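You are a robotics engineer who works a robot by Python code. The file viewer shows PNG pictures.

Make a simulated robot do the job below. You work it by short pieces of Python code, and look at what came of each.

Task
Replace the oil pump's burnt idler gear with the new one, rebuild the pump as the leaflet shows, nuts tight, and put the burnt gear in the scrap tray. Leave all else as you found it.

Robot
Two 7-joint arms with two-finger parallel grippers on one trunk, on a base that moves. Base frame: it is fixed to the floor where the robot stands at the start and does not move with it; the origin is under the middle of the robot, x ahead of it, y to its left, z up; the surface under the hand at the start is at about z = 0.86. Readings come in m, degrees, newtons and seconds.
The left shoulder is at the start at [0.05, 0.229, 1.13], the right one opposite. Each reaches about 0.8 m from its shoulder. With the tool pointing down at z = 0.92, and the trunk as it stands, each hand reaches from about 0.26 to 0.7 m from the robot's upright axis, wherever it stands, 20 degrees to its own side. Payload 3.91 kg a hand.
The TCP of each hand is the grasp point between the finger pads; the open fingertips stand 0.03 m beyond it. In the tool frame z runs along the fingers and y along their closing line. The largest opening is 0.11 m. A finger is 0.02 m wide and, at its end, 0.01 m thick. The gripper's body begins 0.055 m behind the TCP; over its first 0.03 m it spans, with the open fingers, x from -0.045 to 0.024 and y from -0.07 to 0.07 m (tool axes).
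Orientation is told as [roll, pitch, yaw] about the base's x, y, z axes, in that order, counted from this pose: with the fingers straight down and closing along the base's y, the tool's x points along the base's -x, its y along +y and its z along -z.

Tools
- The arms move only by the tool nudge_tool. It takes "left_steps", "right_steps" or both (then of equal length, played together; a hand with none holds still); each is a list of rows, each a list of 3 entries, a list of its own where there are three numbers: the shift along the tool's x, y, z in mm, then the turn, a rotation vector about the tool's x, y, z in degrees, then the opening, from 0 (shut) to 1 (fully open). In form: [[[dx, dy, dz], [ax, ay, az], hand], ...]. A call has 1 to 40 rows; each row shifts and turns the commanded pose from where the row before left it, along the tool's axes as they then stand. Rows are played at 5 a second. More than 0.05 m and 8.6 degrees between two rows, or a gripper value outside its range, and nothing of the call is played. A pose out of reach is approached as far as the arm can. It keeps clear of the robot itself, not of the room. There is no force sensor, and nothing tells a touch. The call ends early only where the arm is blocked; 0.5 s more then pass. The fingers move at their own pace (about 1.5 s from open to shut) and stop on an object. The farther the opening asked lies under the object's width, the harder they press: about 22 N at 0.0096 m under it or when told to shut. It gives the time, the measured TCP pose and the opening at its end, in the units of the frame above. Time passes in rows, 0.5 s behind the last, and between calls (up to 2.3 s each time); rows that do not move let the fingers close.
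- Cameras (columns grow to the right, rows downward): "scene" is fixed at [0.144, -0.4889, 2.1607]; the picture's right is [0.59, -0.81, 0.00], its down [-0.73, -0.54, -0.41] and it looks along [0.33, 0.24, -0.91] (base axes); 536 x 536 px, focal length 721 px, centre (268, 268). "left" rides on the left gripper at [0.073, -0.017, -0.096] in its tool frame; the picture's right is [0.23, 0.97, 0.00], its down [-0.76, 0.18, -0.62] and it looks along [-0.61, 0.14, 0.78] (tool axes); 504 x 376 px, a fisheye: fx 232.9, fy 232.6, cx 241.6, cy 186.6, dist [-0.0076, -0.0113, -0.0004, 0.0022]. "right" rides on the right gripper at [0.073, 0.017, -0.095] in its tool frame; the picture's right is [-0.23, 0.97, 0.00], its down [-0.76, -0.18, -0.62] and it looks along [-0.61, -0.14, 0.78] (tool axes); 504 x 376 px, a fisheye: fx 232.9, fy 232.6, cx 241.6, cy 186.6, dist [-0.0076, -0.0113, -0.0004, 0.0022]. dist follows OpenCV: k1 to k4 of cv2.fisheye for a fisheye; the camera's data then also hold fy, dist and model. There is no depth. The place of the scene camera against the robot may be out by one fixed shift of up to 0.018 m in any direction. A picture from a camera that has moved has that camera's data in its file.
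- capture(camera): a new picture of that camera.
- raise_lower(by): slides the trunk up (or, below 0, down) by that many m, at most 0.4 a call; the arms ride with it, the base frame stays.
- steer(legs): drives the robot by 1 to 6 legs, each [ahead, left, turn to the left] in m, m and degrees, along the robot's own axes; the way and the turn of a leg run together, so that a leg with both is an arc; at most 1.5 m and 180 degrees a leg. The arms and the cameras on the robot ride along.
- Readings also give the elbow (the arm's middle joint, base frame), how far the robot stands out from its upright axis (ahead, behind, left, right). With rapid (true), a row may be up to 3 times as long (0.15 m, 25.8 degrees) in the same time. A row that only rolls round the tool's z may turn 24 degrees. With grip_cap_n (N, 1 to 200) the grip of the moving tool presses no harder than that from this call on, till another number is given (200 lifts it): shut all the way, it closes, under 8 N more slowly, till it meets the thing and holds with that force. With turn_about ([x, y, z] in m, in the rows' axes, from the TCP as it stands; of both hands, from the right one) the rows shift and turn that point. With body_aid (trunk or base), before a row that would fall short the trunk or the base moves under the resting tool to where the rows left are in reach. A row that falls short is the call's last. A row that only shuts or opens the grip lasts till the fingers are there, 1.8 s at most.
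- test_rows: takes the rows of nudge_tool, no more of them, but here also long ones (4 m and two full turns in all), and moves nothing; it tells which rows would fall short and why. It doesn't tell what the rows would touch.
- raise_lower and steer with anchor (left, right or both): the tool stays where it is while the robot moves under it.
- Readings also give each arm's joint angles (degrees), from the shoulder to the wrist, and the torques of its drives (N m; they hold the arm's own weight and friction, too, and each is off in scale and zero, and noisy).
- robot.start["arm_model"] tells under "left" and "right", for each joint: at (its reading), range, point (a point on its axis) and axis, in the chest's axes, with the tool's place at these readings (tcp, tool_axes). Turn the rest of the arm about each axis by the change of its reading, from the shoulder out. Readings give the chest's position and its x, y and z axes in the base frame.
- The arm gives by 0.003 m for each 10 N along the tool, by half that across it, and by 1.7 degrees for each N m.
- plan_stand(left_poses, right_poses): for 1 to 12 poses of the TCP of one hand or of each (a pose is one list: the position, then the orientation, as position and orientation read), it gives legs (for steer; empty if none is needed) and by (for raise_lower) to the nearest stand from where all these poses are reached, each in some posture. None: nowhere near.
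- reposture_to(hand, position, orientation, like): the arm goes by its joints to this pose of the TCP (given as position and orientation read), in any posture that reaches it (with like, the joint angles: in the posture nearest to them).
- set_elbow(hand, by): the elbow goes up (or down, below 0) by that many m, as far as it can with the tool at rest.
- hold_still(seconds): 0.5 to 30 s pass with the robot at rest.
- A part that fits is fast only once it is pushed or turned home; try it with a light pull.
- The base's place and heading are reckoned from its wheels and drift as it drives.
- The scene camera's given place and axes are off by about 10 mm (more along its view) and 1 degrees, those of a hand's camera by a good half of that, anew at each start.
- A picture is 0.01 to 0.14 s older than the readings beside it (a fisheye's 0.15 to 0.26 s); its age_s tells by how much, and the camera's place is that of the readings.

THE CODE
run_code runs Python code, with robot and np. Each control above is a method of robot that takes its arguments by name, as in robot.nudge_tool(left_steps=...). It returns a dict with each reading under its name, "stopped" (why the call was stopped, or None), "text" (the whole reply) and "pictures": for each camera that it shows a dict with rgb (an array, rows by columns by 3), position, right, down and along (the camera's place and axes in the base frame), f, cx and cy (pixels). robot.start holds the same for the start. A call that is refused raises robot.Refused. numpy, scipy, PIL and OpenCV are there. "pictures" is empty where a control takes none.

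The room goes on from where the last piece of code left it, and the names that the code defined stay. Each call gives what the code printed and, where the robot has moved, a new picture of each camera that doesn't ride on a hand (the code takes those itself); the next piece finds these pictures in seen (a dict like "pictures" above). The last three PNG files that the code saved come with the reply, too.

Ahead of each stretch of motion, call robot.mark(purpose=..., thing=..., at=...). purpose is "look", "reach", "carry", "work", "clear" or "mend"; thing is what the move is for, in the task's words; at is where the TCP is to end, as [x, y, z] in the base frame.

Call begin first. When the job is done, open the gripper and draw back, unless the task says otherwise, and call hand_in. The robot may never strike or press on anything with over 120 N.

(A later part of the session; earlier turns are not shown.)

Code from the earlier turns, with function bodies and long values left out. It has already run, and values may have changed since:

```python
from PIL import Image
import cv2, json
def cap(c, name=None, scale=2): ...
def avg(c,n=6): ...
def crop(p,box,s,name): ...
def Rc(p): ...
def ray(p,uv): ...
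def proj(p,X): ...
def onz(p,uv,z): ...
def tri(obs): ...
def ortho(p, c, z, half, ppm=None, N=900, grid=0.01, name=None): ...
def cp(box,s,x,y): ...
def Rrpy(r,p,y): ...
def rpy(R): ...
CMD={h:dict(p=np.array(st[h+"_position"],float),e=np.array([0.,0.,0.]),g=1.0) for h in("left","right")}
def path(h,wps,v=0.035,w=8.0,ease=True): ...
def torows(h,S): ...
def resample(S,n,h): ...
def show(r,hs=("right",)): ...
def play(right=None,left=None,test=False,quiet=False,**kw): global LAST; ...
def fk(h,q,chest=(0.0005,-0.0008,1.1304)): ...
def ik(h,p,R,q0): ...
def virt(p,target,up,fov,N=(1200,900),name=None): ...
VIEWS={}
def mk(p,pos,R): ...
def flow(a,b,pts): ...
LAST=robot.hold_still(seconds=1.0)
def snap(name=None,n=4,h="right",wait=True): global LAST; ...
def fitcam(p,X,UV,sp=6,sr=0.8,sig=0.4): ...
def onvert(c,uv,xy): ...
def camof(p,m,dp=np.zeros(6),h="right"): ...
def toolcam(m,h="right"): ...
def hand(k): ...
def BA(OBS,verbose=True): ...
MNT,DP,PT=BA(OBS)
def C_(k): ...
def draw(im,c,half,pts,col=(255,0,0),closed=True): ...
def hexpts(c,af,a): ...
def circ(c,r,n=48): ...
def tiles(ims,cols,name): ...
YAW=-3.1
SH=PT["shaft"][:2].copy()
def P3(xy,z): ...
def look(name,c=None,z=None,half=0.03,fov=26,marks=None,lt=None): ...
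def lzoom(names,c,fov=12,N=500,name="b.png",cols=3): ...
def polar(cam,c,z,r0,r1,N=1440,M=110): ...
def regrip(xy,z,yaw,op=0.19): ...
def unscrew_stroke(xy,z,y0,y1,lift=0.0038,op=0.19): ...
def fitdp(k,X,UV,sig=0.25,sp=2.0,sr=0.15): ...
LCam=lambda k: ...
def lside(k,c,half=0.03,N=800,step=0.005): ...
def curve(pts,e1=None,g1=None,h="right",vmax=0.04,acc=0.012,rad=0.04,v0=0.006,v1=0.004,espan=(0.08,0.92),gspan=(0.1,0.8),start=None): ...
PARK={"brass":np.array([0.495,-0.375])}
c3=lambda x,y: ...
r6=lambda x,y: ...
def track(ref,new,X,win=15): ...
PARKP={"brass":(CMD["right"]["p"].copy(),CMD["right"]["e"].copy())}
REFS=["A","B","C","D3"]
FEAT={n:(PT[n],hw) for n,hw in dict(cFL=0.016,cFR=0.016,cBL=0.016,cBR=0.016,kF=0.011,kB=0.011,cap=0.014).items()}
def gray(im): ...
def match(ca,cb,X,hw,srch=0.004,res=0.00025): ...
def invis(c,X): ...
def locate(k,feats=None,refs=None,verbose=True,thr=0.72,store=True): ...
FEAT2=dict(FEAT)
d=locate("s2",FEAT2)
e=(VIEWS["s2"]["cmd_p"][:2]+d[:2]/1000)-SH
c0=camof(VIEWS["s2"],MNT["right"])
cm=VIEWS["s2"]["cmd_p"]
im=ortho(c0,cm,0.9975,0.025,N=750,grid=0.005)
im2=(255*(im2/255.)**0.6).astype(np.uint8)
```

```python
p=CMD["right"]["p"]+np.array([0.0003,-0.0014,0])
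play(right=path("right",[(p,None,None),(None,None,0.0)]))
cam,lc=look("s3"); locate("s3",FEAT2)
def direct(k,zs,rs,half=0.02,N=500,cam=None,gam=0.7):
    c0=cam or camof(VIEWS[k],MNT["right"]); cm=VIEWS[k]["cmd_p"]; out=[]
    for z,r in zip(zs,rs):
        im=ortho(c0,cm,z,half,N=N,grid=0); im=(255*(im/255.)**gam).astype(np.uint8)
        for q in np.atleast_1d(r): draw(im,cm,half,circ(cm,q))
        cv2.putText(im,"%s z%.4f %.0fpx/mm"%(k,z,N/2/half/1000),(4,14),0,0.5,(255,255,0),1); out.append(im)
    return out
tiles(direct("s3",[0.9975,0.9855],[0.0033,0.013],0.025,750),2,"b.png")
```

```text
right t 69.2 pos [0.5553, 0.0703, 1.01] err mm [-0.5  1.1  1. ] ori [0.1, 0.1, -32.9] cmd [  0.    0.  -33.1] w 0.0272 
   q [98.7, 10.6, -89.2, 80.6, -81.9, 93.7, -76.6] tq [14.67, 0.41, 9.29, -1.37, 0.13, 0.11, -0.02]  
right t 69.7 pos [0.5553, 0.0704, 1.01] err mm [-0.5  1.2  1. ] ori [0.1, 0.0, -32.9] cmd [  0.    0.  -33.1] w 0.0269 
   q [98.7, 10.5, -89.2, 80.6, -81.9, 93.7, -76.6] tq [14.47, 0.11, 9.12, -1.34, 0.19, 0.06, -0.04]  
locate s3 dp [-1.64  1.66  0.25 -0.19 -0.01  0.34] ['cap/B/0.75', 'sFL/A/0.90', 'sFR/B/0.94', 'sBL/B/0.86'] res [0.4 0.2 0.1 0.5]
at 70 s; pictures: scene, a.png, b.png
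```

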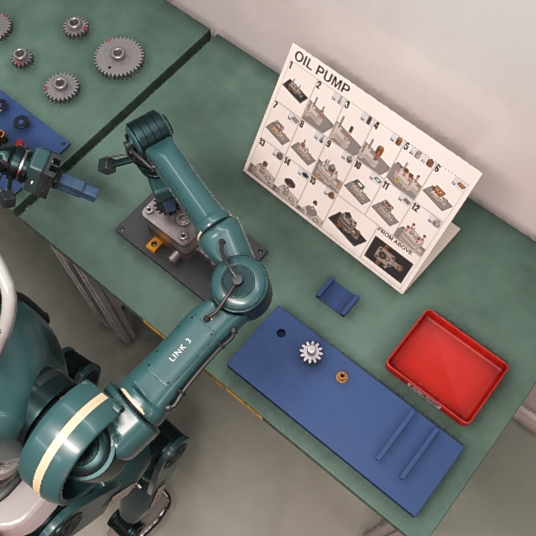

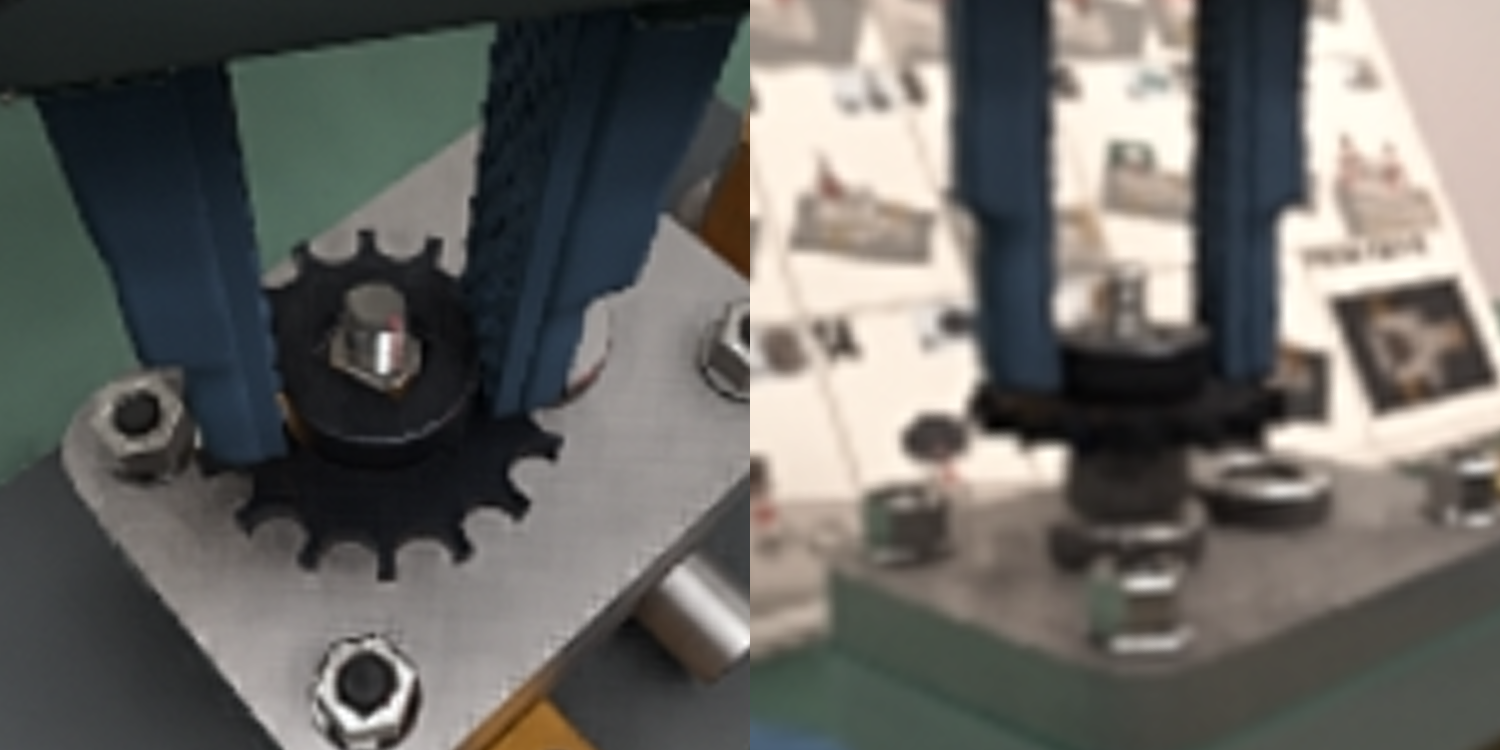

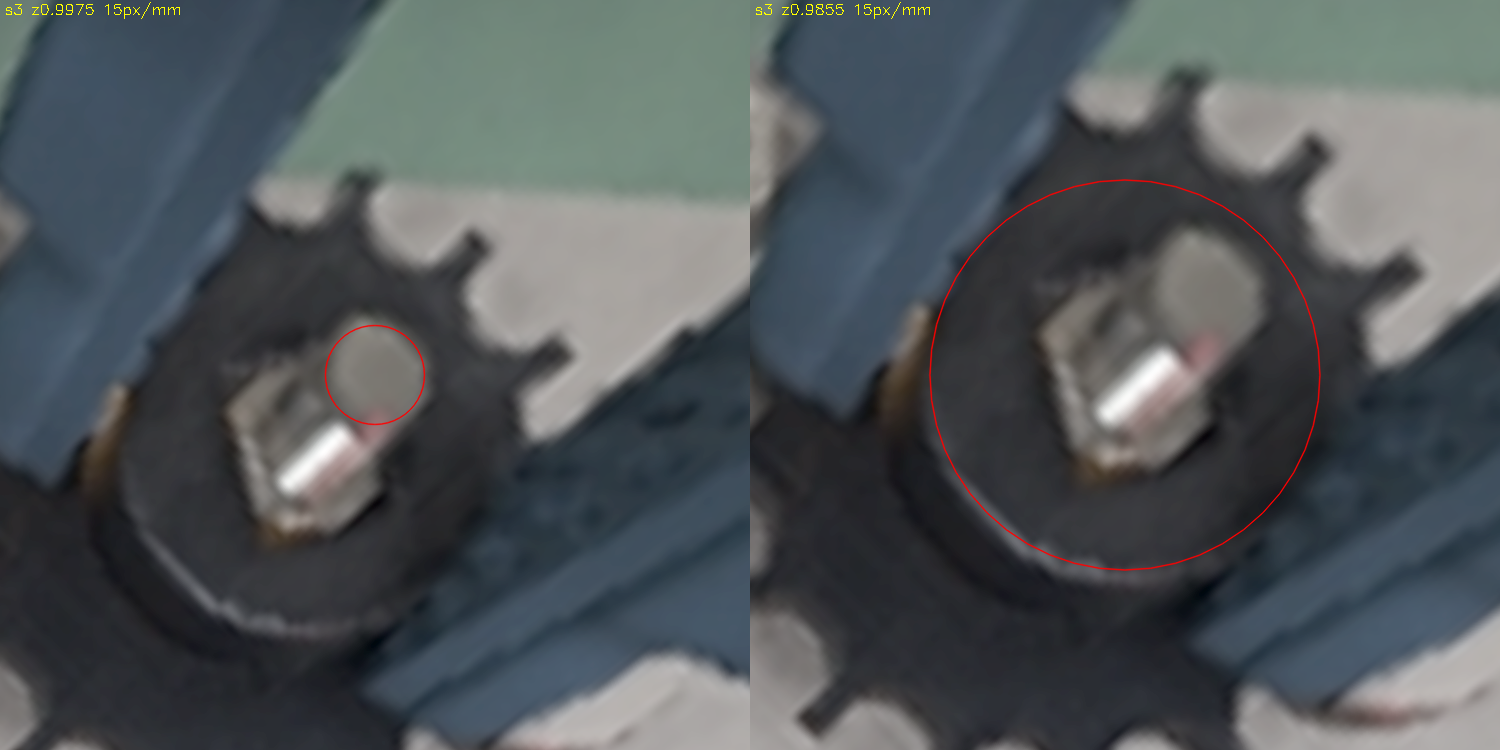

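```python
PARK["sprocket"]=np.array([0.425,-0.385])
robot.mark(purpose="carry",thing="sprocket",at=list(P3(PARK["sprocket"],0.918)))
p=CMD["right"]["p"].copy(); GRIP={"sprocket":(p.copy(),CMD["right"]["e"].copy())}
play(right=path("right",[(p+[0,0,0.006],None,None,0.003),(p+[0,0,0.036],None,None,0.006)]))
cam,lc=look("s4",lt=P3(SH,0.985),fov=22); locate("s4",FEAT2)
tiles(direct("s4",[1.0215],[0.0135],0.03,750)+[lside("s4",P3(SH,0.98),0.04,750)],2,"b.png")
```

```text
right t 71.5 pos [0.5542, 0.0701, 1.0434] err mm [-1.6  0.9 -1.6] ori [0.1, 0.1, -32.9] cmd [  0.    0.  -33.1] w 0.0269 
   q [101.8, 9.9, -86.9, 78.7, -79.5, 97.1, -77.4] tq [15.36, 1.27, 9.63, -2.0, 0.08, 0.11, 0.0]  
right t 72.0 pos [0.5543, 0.0699, 1.0433] err mm [-1.5  0.7 -1.7] ori [0.1, 0.1, -32.9] cmd [  0.    0.  -33.1] w 0.0269 
   q [101.8, 10.0, -87.0, 78.7, -79.5, 97.1, -77.4] tq [14.79, 1.48, 9.6, -1.59, 0.03, 0.06, 0.0]  
locate s4 dp [-1.72  1.92 -0.16 -0.38  0.07  0.33] ['cFR/A/0.73', 'cap/B/0.76', 'sFL/A/0.91', 'sFR/A/0.93', 'sBL/B/0.86'] res [0.2 0.2 0.3 0.2 0.3]
at 72 s; pictures: scene, a.png, b.png
```

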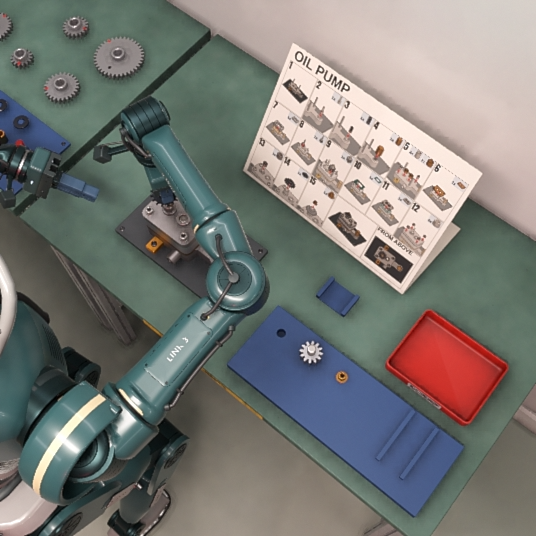

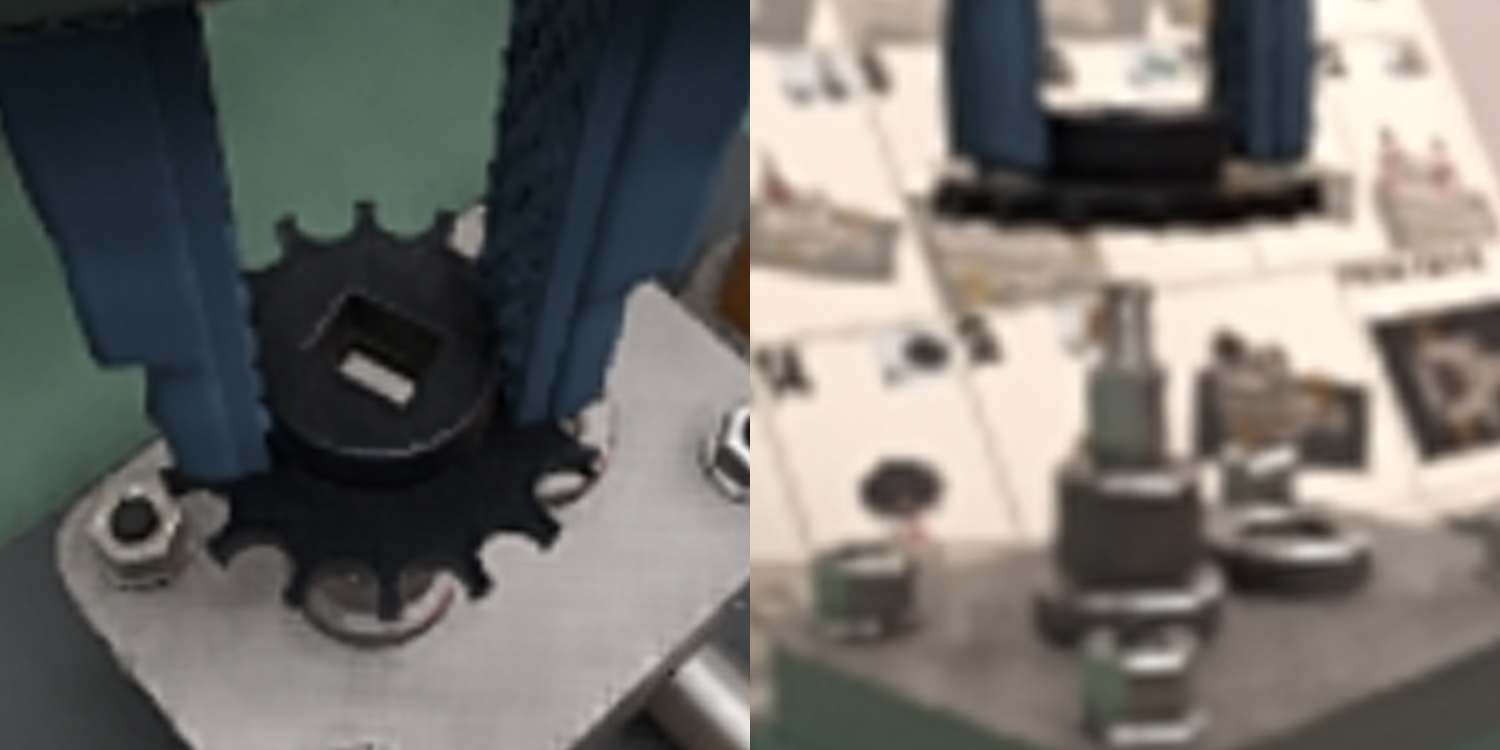

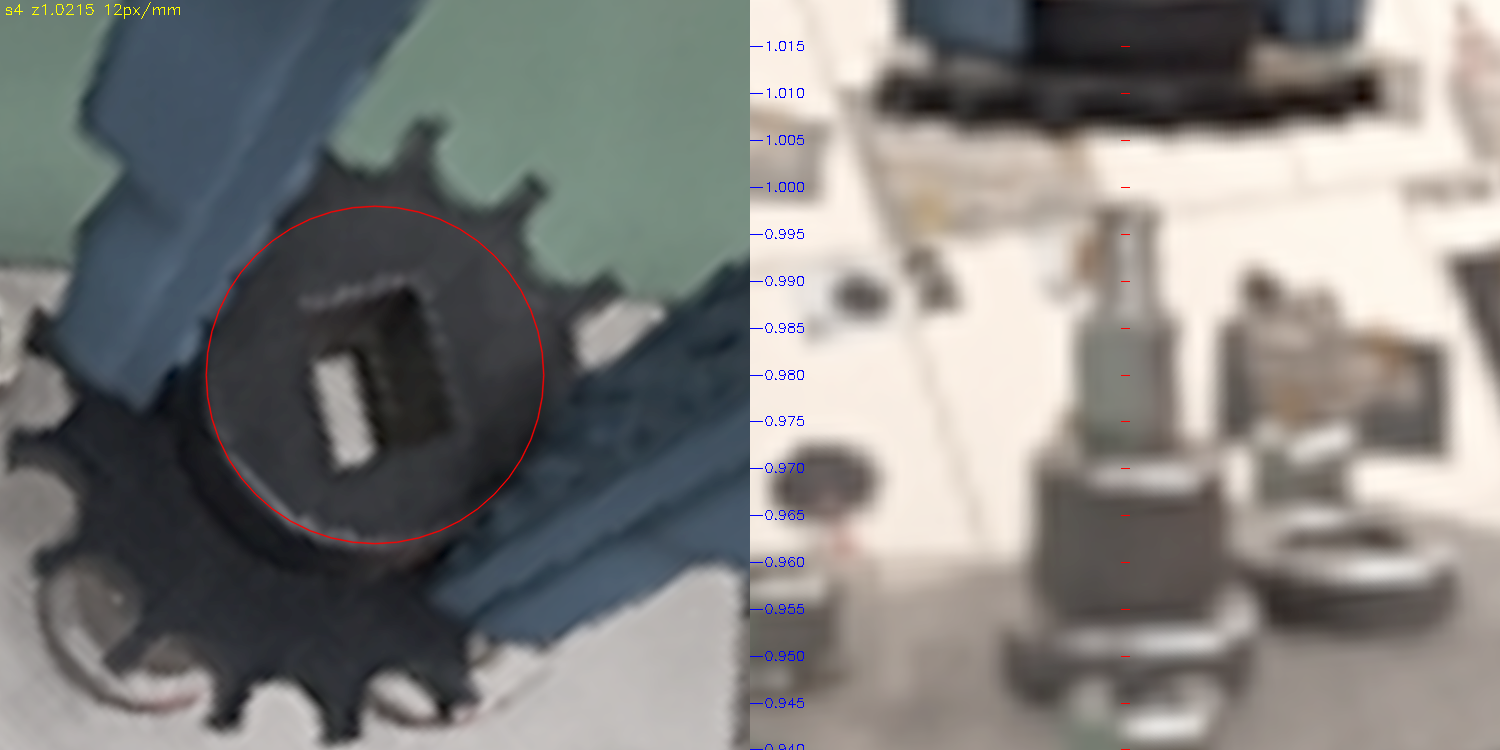

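```python
def cat(S,wps,h="right",**kw):
    keep=CMD[h]; CMD[h]=dict(p=np.array(S[-1][0]),e=np.array(S[-1][1]),g=S[-1][2])
    try: return S+path(h,wps,**kw)
    finally: CMD[h]=keep
def putdown(name,xy,z,op,yaw=None,ztop=1.06,zmid=1.0):
    p=CMD["right"]["p"]; e=CMD["right"]["e"].copy()
    if yaw is not None: e[2]=yaw
    S=curve([P3(p,max(ztop,p[2]+0.012)),P3(xy,zmid),P3(xy,z+0.004)],e1=e)
    S=cat(S,[(P3(xy,z),None,None,0.002)])
    r=play(right=S); PARKP[name]=(CMD["right"]["p"].copy(),CMD["right"]["e"].copy())
    if r["stopped"]: return
    snap("put_"+name,2,wait=False)
    robot.mark(purpose="clear",thing=THING.get(name,name),at=list(P3(xy,z+0.05)))
    play(right=path("right",[(None,None,op)]),quiet=True); snap("rel_"+name,3,wait=False)
THING={"brass":"brass sprocket nut","sFL":"cover nut","sFR":"cover nut","sBL":"cover nut","sBR":"cover nut"}
putdown("sprocket",PARK["sprocket"],0.9172,0.36)
robot.mark(purpose="reach",thing="spacer",at=list(P3(SH,0.989)))
play(right=curve([P3(PARK["sprocket"],1.02),P3(SH,1.075),P3(SH,1.015)],g1=0.30))
cam,lc=look("p1"); locate("p1",FEAT2)
tiles(direct("p1",[0.9975,0.9855,0.9715],[0.0033,0.005,0.010]),3,"b.png")
tiles([np.array(Image.fromarray(VIEWS[k]["rgb"]).crop((170,60,320,190)).resize((750,650),Image.BICUBIC)) for k in["put_sprocket","rel_sprocket"]],2,"c.png")
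```

```text
right t 76.0 pos [0.4236, -0.386, 0.9167] err mm [-1.4 -1.  -0.5] ori [0.1, 0.0, -32.9] cmd [  0.    0.  -33.1] w 0.0269 
   q [85.3, 92.2, -89.6, 113.9, -91.5, 85.9, -125.4] tq [4.29, 0.55, 7.96, -0.68, 0.08, -0.06, -0.01]  
right t 80.7 pos [0.5541, 0.0686, 1.0131] err mm [-0.6 -2.  -1.9] ori [-0.1, 0.0, -33.0] cmd [  0.    0.  -33.1] w 0.033 
   q [98.6, 10.8, -88.3, 80.7, -82.0, 94.7, -76.6] tq [14.75, 1.3, 9.42, -1.0, 0.02, 0.03, 0.01]  
right t 81.2 pos [0.5541, 0.0686, 1.013] err mm [-0.6 -2.  -2. ] ori [-0.1, 0.0, -33.0] cmd [  0.    0.  -33.1] w 0.033 
   q [98.6, 10.8, -88.3, 80.8, -82.1, 94.7, -76.6] tq [14.37, 1.04, 9.34, -1.49, 0.03, 0.09, -0.01]  
locate p1 dp [-1.28 -2.34 -0.75 -0.1   0.07  0.21] ['sFL/B/0.93', 'sFR/B/0.92', 'sBL/B/0.87'] res [0.1 0.2 0.2]
at 81 s; pictures: scene, a.png, b.png, c.png
```

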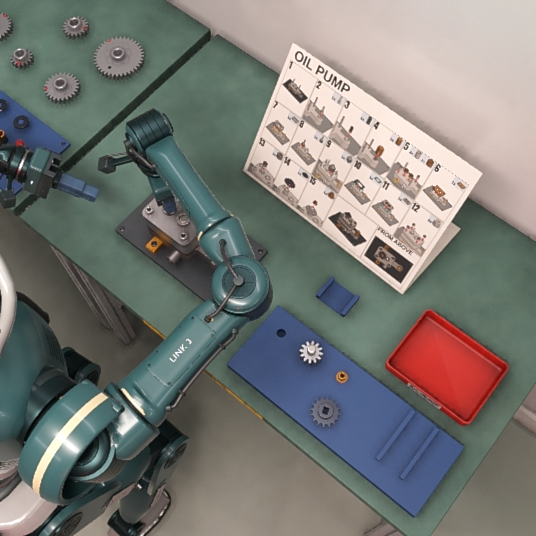

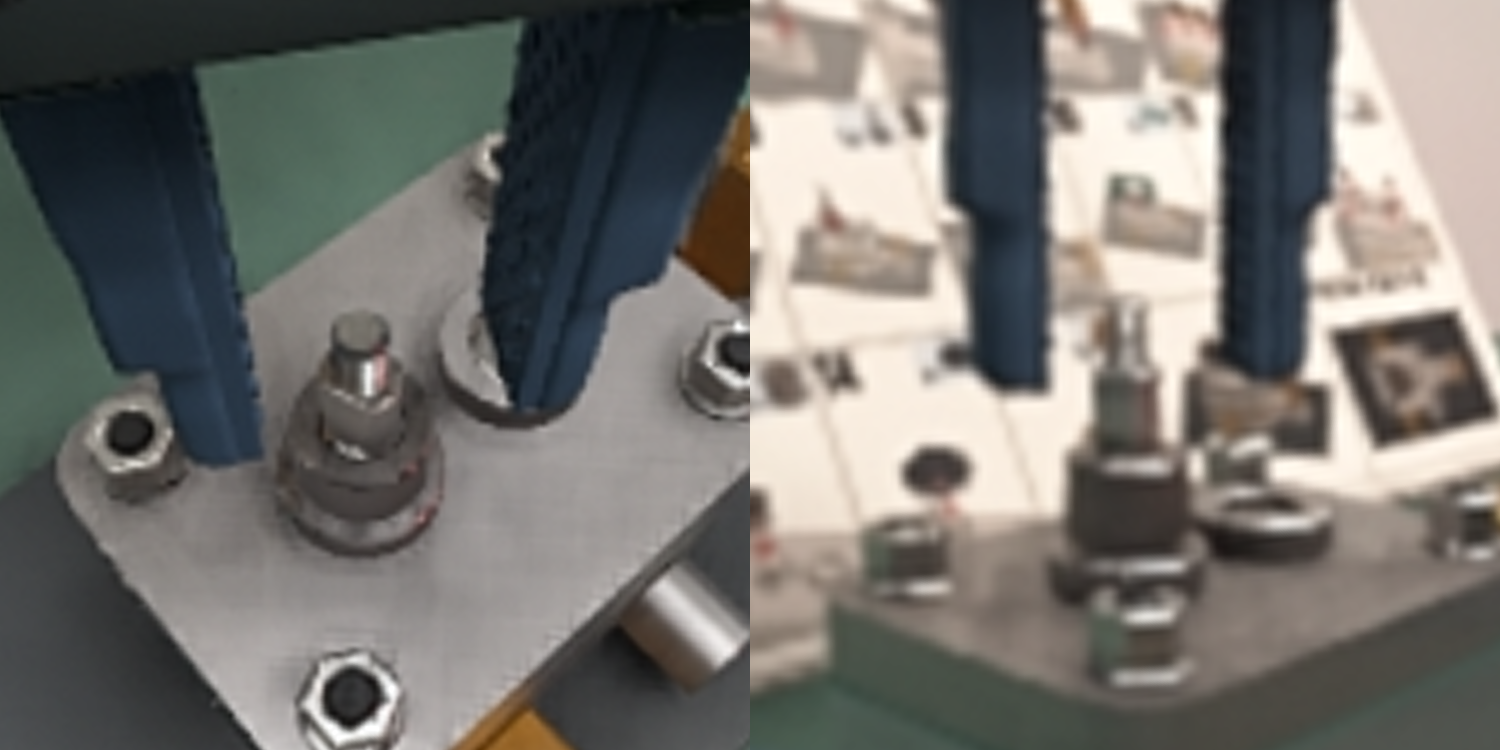

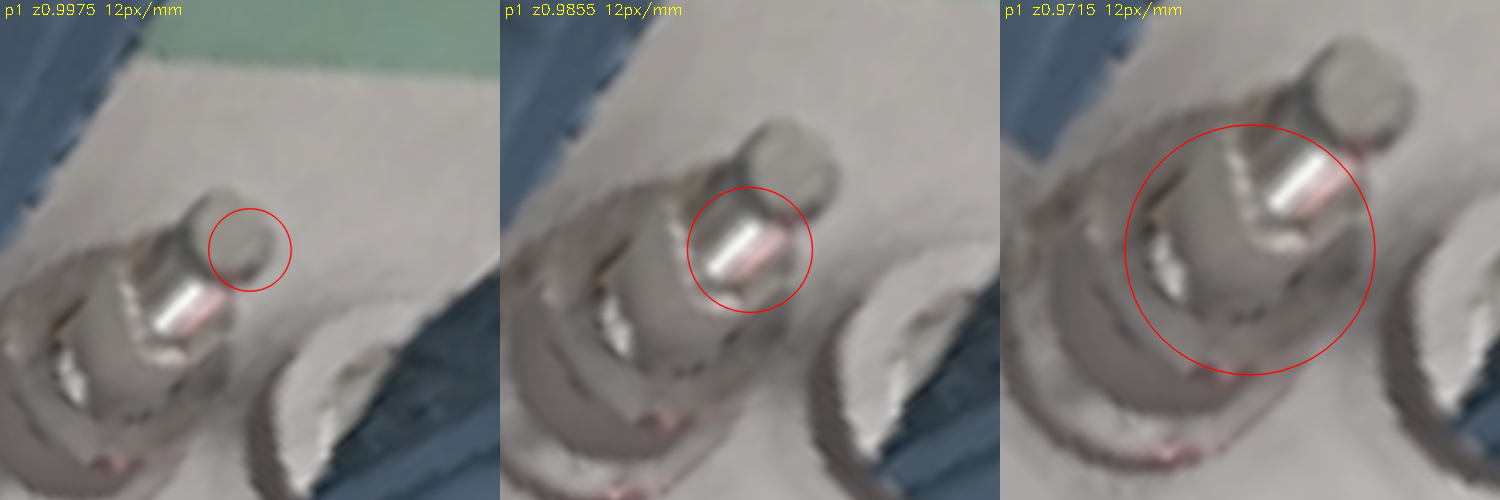

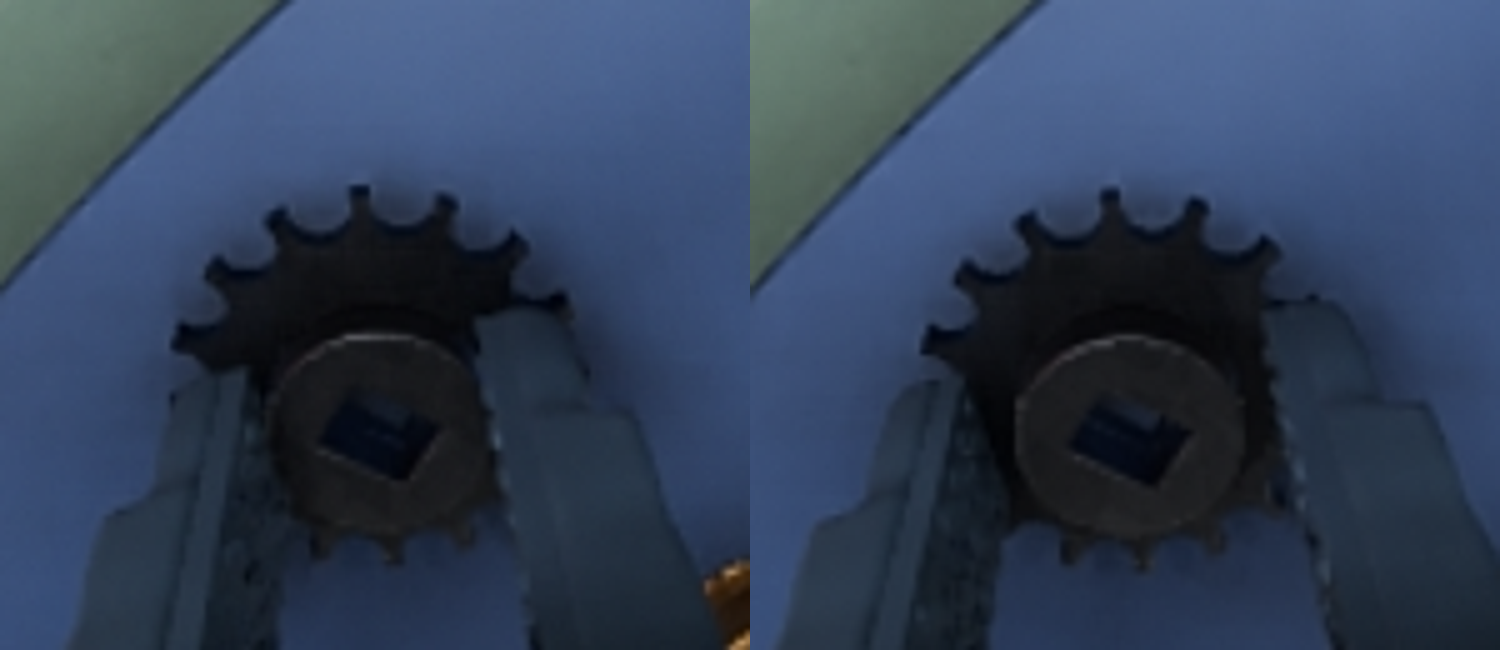

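```python
play(right=path("right",[(P3(SH+[0.0012,0.0012],0.996),None,0.28,0.008),(P3(SH+[0.0012,0.0012],0.9905),None,0.28,0.003)]),quiet=True)
snap("p2"); d=locate("p2",FEAT2); show(LAST)
e=(VIEWS["p2"]["cmd_p"][:2]+d[:2]/1000)-SH; print("off",e*1000)
tiles(direct("p2",[0.9975,0.9855,0.9715],[0.0033,0.005,0.010]),3,"b.png")
```

```text
locate p2 dp [-2.01 -0.33 -0.68 -0.03 -0.06  0.39] ['cap/B/0.72', 'sFL/B/0.89', 'sFR/B/0.93'] res [0.5 0.  0.3]
right t 82.9 pos [0.5532, 0.0715, 0.989] err mm [-2.7 -0.3 -1.5] ori [-0.1, 0.0, -33.0] cmd [  0.    0.  -33.1] w 0.0309 
   q [96.3, 10.5, -89.7, 81.1, -84.0, 92.5, -76.2] tq [14.9, 0.88, 9.41, -1.11, 0.03, 0.06, 0.0]  
off [-0.8055  0.8706]
at 83 s; pictures: scene, b.png
```

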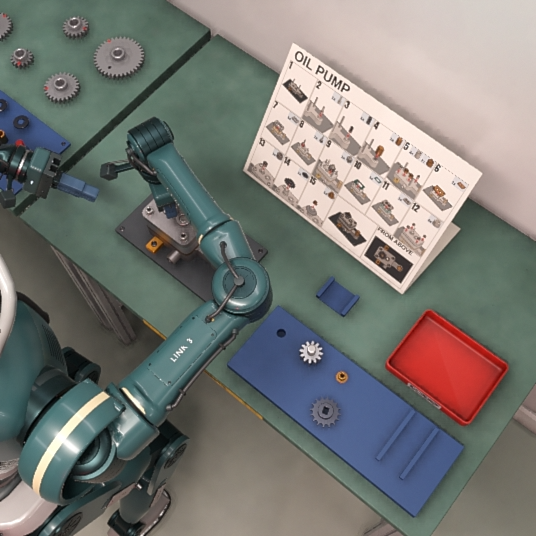

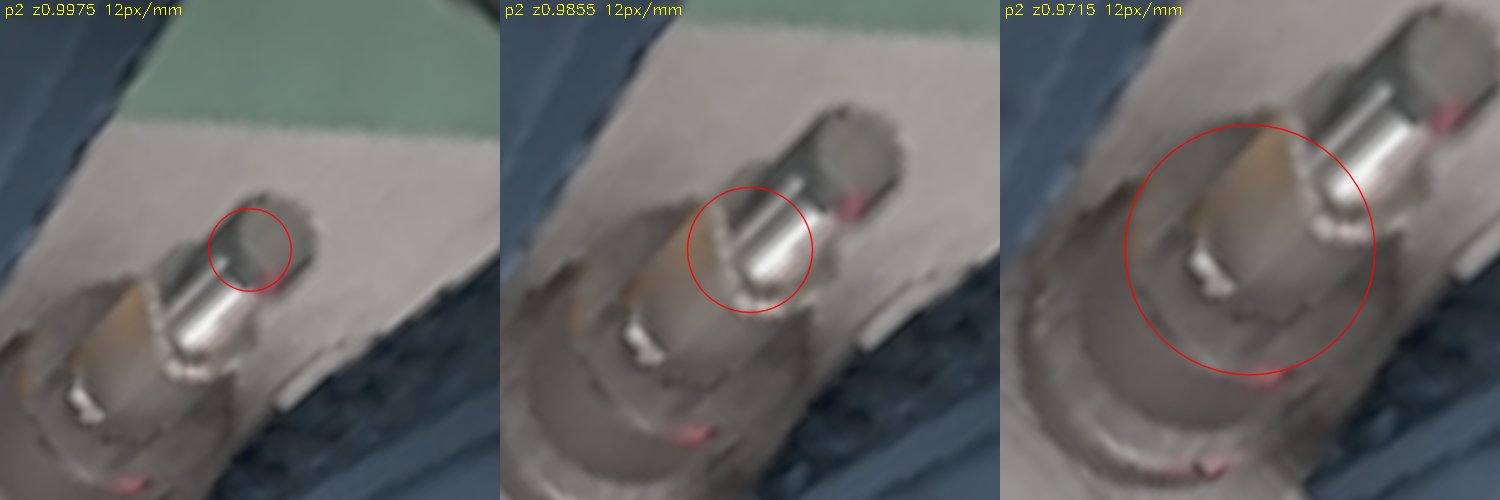

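```python
p=CMD["right"]["p"]+np.array([0.0007,-0.0006,0])
play(right=path("right",[(p,None,None),(None,None,0.0)])); snap("p3",2,wait=False); locate("p3",FEAT2)
GRIP["spacer"]=(p.copy(),CMD["right"]["e"].copy())
PARK["spacer"]=np.array([0.425,-0.318])
robot.mark(purpose="carry",thing="spacer",at=list(P3(PARK["spacer"],0.915)))
play(right=path("right",[(p+[0,0,0.006],None,None,0.003),(p+[0,0,0.052],None,None,0.008)]))
cam,lc=look("p4",lt=P3(SH,0.985),fov=22); locate("p4",FEAT2)
tiles(direct("p4",[1.0235],[[0.007,0.010]],0.03,750)+[lside("p4",P3(SH,0.985),0.045,750)],2,"b.png")
```

```text
right t 83.6 pos [0.5537, 0.0716, 0.9891] err mm [-2.9  0.4 -1.4] ori [-0.2, 0.0, -33.0] cmd [  0.    0.  -33.1] w 0.0208 
   q [96.3, 10.3, -89.8, 80.8, -83.9, 92.6, -76.3] tq [14.86, 0.37, 9.81, -1.35, -0.01, -0.25, 0.03]  
locate p3 dp [-1.79  0.62 -1.5  -0.39  0.01  0.34] ['cap/B/0.75', 'sFL/B/0.89', 'sFR/B/0.94', 'sBL/B/0.82'] res [0.4 0.2 0.1 0.3]
right t 85.6 pos [0.5542, 0.0724, 1.0417] err mm [-2.4  1.2 -0.8] ori [-0.1, 0.0, -33.0] cmd [  0.    0.  -33.1] w 0.0207 
   q [100.9, 9.5, -86.5, 78.3, -80.3, 97.4, -77.2] tq [14.73, 0.37, 9.5, -1.7, 0.04, 0.12, 0.06]  
right t 86.1 pos [0.5544, 0.0725, 1.0412] err mm [-2.2  1.3 -1.3] ori [-0.1, 0.0, -33.0] cmd [  0.    0.  -33.1] w 0.0207 
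   q [100.9, 9.5, -86.5, 78.3, -80.3, 97.4, -77.2] tq [14.45, 0.76, 9.2, -1.59, 0.06, 0.06, 0.0]  
locate p4 dp [-2.41  1.61 -0.15 -0.23  0.02  0.27] ['cap/B/0.78', 'sFL/A/0.89', 'sFR/A/0.93', 'sBL/B/0.86'] res [0.4 0.2 0.1 0.5]
at 86 s; pictures: scene, a.png, b.png
```

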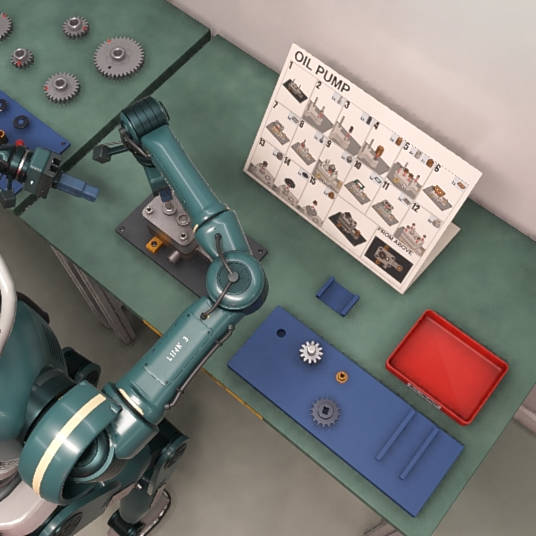

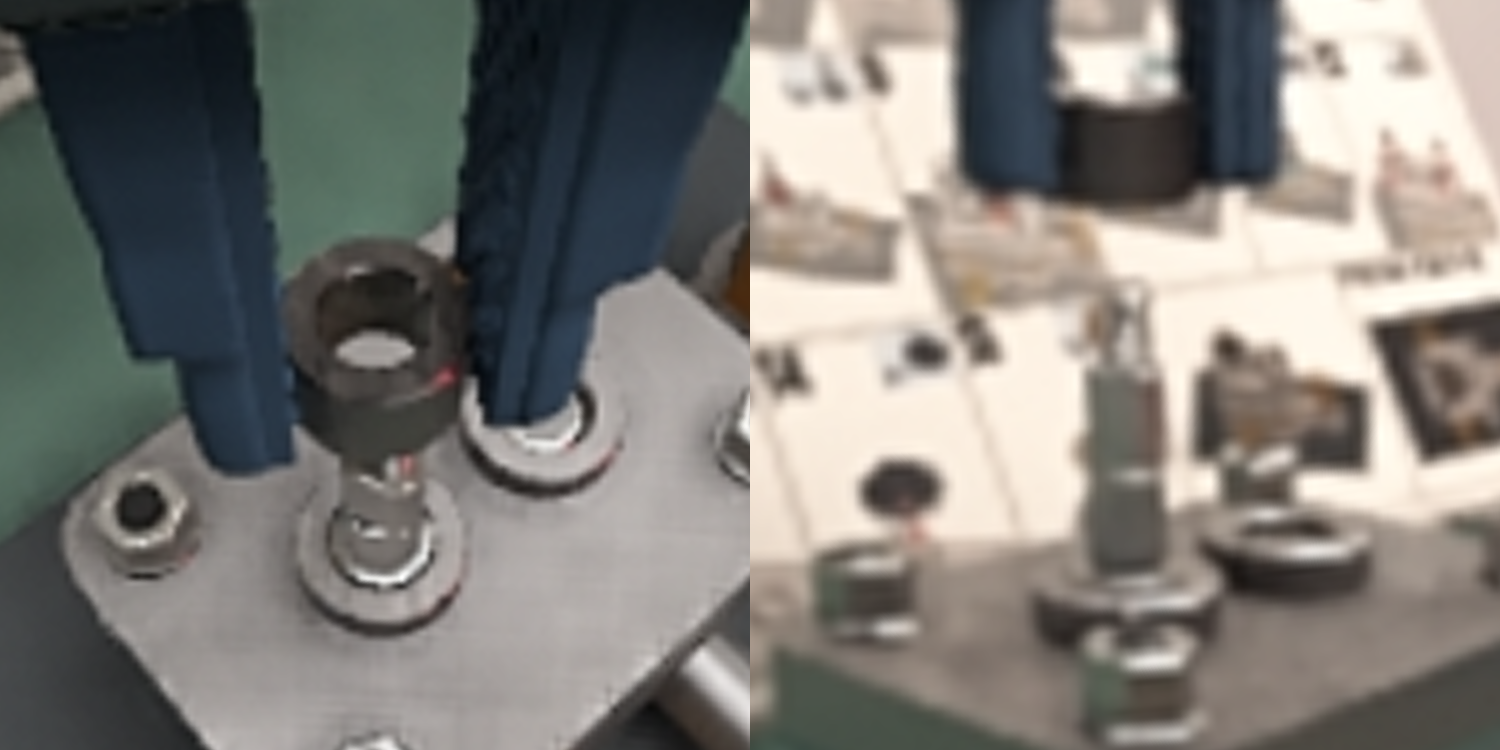

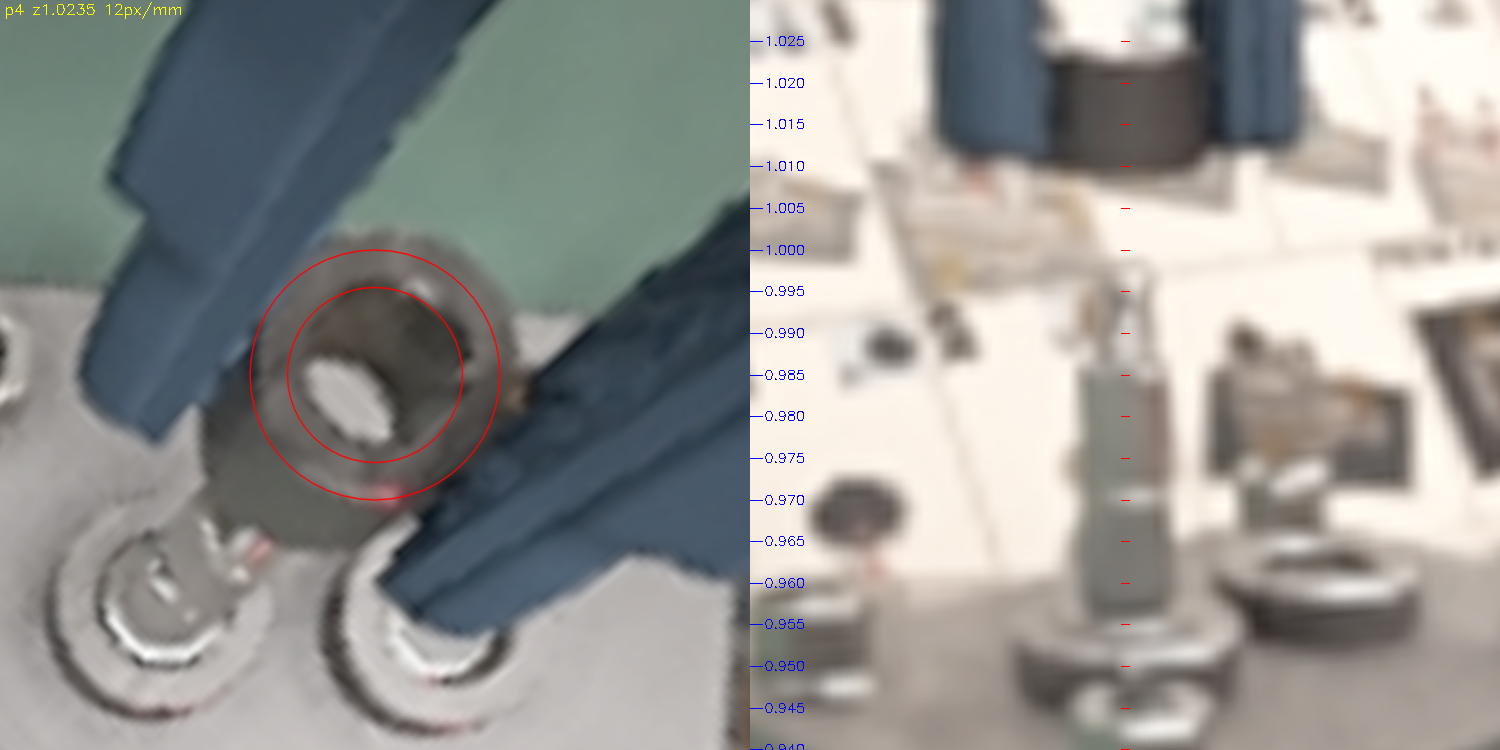

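```python
putdown("spacer",PARK["spacer"],0.9128,0.28,yaw=YAW-120,zmid=1.01)
ST={n:PT[n][:2].copy() for n in ["sFL","sFR","sBL","sBR"]}
def tonut(n,z=0.9925,bias=(0.0012,0.0012)):
    xy=ST[n]+np.array(bias); p=CMD["right"]["p"]
    robot.mark(purpose="reach",thing="cover nut",at=list(P3(ST[n],0.981)))
    S=curve([P3(p,1.03),P3(xy,1.075),P3(xy,z)],e1=(0,0,YAW-240),g1=0.20,espan=(0.08,0.88))
    return play(right=S)
tonut("sFR")
cam,lc=look("n1"); d=locate("n1",FEAT2); print("off",(VIEWS["n1"]["cmd_p"][:2]+d[:2]/1000-ST["sFR"])*1000)
tiles(direct("n1",[0.9575],[[0.004,0.0075]],0.02,750)+[lside("n1",P3(ST["sFR"],0.96),0.03,750)],2,"b.png")
tiles([np.array(Image.fromarray(VIEWS[k]["rgb"]).crop((170,60,320,190)).resize((750,650),Image.BICUBIC)) for k in["put_spacer","rel_spacer"]],2,"c.png")
```

```text
right t 89.9 pos [0.425, -0.3183, 0.9126] err mm [ 0.  -0.3 -0.2] ori [0.0, -0.1, -123.0] cmd [   0.     0.  -123.1] w 0.0207 
   q [90.2, 86.5, -95.3, 122.2, -92.8, 85.7, -21.2] tq [5.97, -0.07, 8.55, -0.47, -0.01, 0.01, 0.01]  
right t 95.0 pos [0.5225, 0.0103, 0.9887] err mm [-2.2 -1.4 -3.8] ori [-0.3, 0.1, 116.8] cmd [   0.     0.  -243.1] w 0.0223 
   q [104.0, 22.8, -98.2, 97.4, -77.7, 85.8, 136.4] tq [13.91, 0.62, 9.52, -2.01, 0.05, 0.13, -0.03]  
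right t 95.5 pos [0.5225, 0.0104, 0.9892] err mm [-2.2 -1.3 -3.3] ori [-0.2, 0.0, 116.9] cmd [   0.     0.  -243.1] w 0.0223 
   q [104.0, 22.8, -98.1, 97.4, -77.7, 85.8, 136.4] tq [13.96, 0.47, 9.37, -2.04, 0.0, 0.14, -0.01]  
locate n1 dp [-2.2  -1.5  -1.84  0.13  0.01  0.15] ['kF/D3/0.88', 'sFR/A/0.84', 'sBL/A/0.83', 'sBR/A/0.89'] res [0.3 0.2 0.2 0.1]
off [-1.0015 -0.2958]
at 95 s; pictures: scene, a.png, b.png, c.png
```

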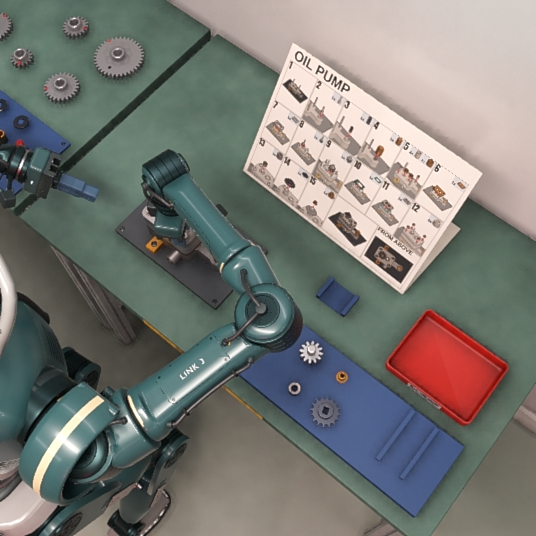

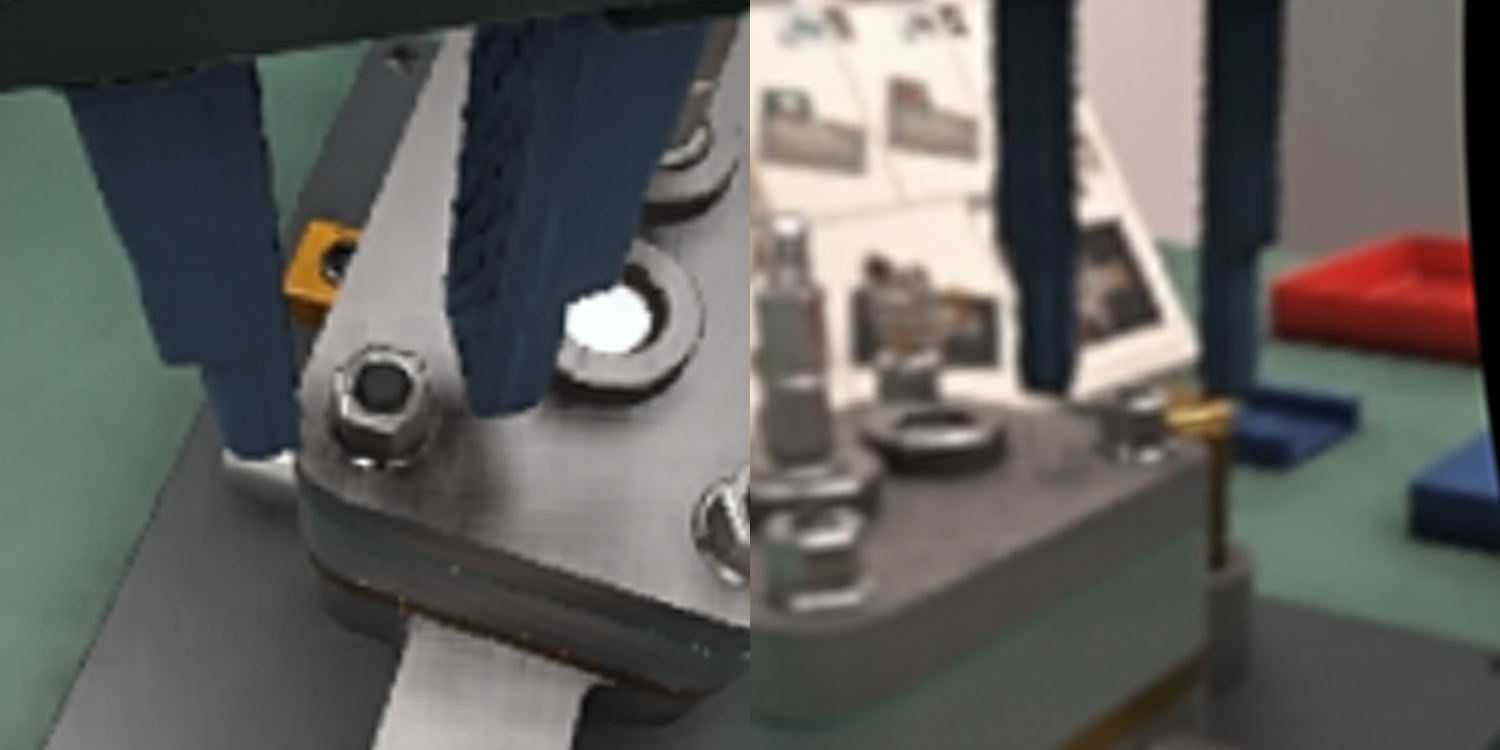

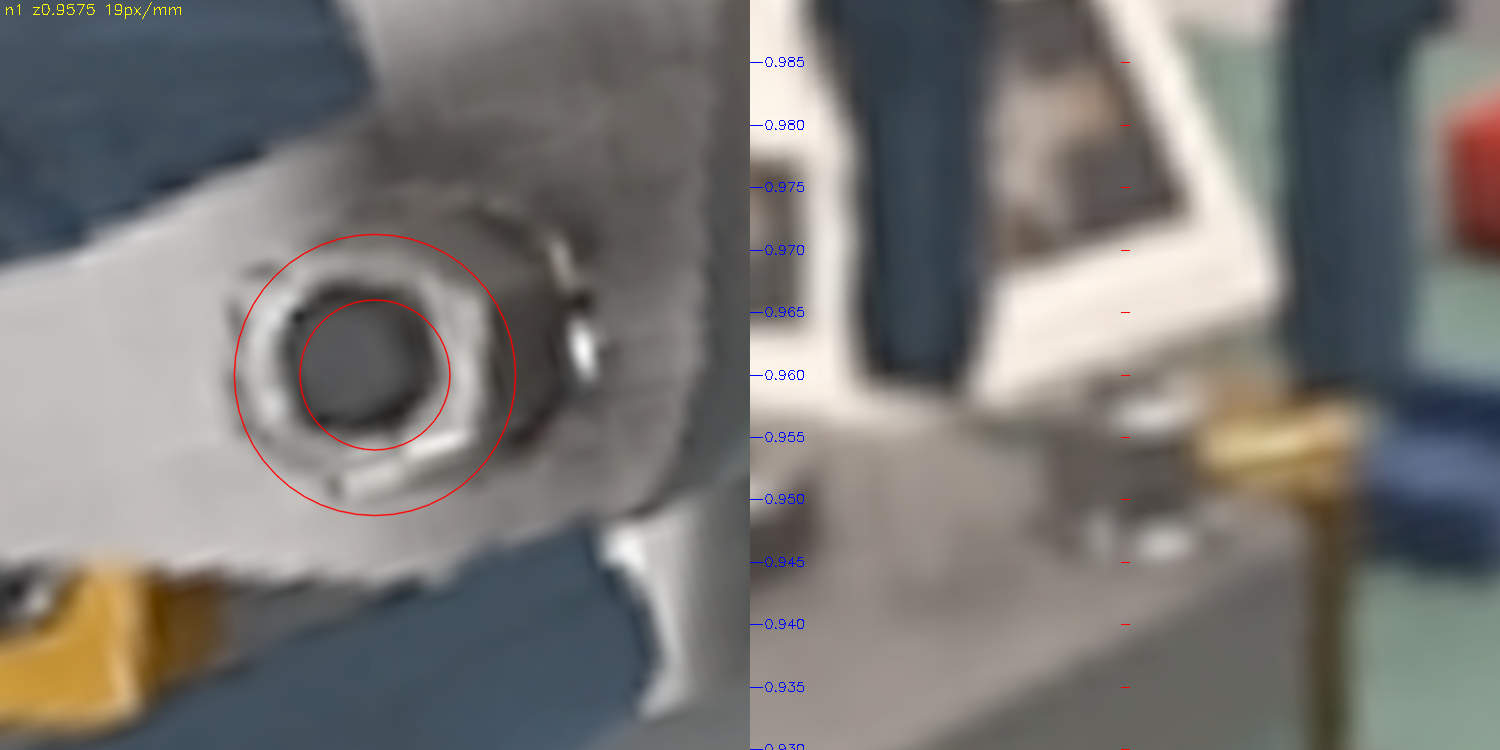

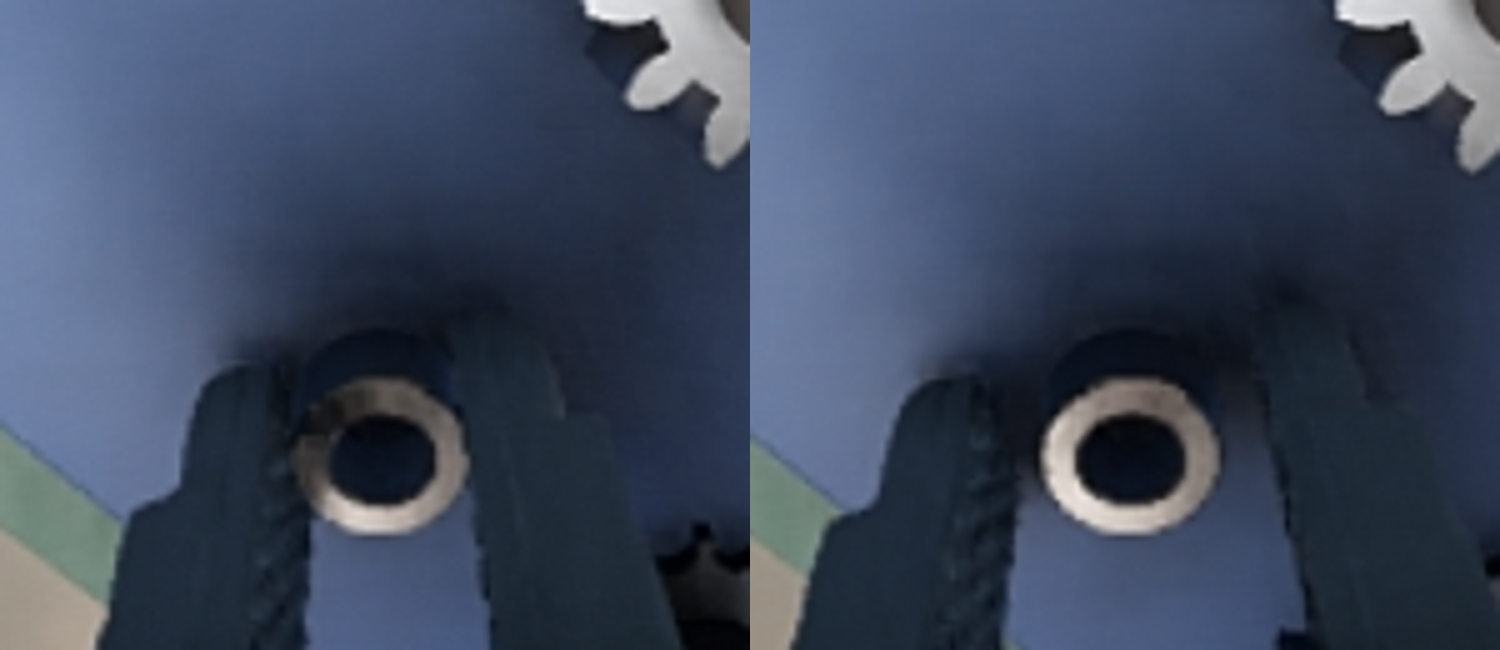

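```python
n="sFR"; xy=ST[n]+np.array([0.0021,0.0010]); z0=0.9825
robot.mark(purpose="work",thing="cover nut",at=list(P3(ST[n],0.987)))
play(right=path("right",[(P3(xy,z0),None,0.19,0.004),(None,None,0.0)])); snap("n2",2,wait=False); locate("n2",FEAT2)
play(right=path("right",[(P3(xy,z0+0.0038),None,0.0),(None,(0,0,YAW+30),0.0)]))
cam,lc=look("n3"); d=locate("n3",FEAT2)
tiles(direct("n3",[0.9585],[[0.004,0.0075]],0.02,750)+[lside("n3",P3(ST["sFR"],0.96),0.03,750)],2,"b.png")
```

```text
right t 96.8 pos [0.522, 0.0112, 0.9807] err mm [-3.6 -0.3 -1.8] ori [-0.3, 0.1, 116.7] cmd [   0.     0.  -243.1] w 0.0121 
   q [103.2, 22.8, -98.7, 97.6, -78.6, 84.9, 136.6] tq [12.95, 0.67, 8.84, -1.07, 0.27, 0.41, 0.02]  
locate n2 dp [-2.44 -1.15 -0.35 -0.01 -0.03  0.15] ['sFR/A/0.82', 'sBL/A/0.80', 'sBR/A/0.89'] res [0.1 0.  0.1]
right t 99.9 pos [0.524, 0.0101, 0.982] err mm [-1.6 -1.4 -4.3] ori [-0.2, 0.0, 27.2] cmd [ 0.   0.  26.9] w 0.012 
   q [93.7, 23.0, -87.2, 97.1, -86.2, 94.0, -132.8] tq [17.06, -0.61, 13.96, -1.07, 0.12, -0.13, -0.03]  
right t 100.4 pos [0.524, 0.0101, 0.982] err mm [-1.6 -1.4 -4.3] ori [-0.2, 0.1, 27.0] cmd [ 0.   0.  26.9] w 0.012 
   q [93.7, 23.0, -87.2, 97.1, -86.2, 94.0, -132.8] tq [17.58, -0.71, 13.67, -1.07, 0.25, -0.23, 0.0]  
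locate n3 dp [-1.46 -0.95 -4.27  0.01 -0.02 -0.03] ['kF/A/0.83', 'sFR/A/0.82'] res [0. 0.]
at 100 s; pictures: scene, a.png, b.png
```

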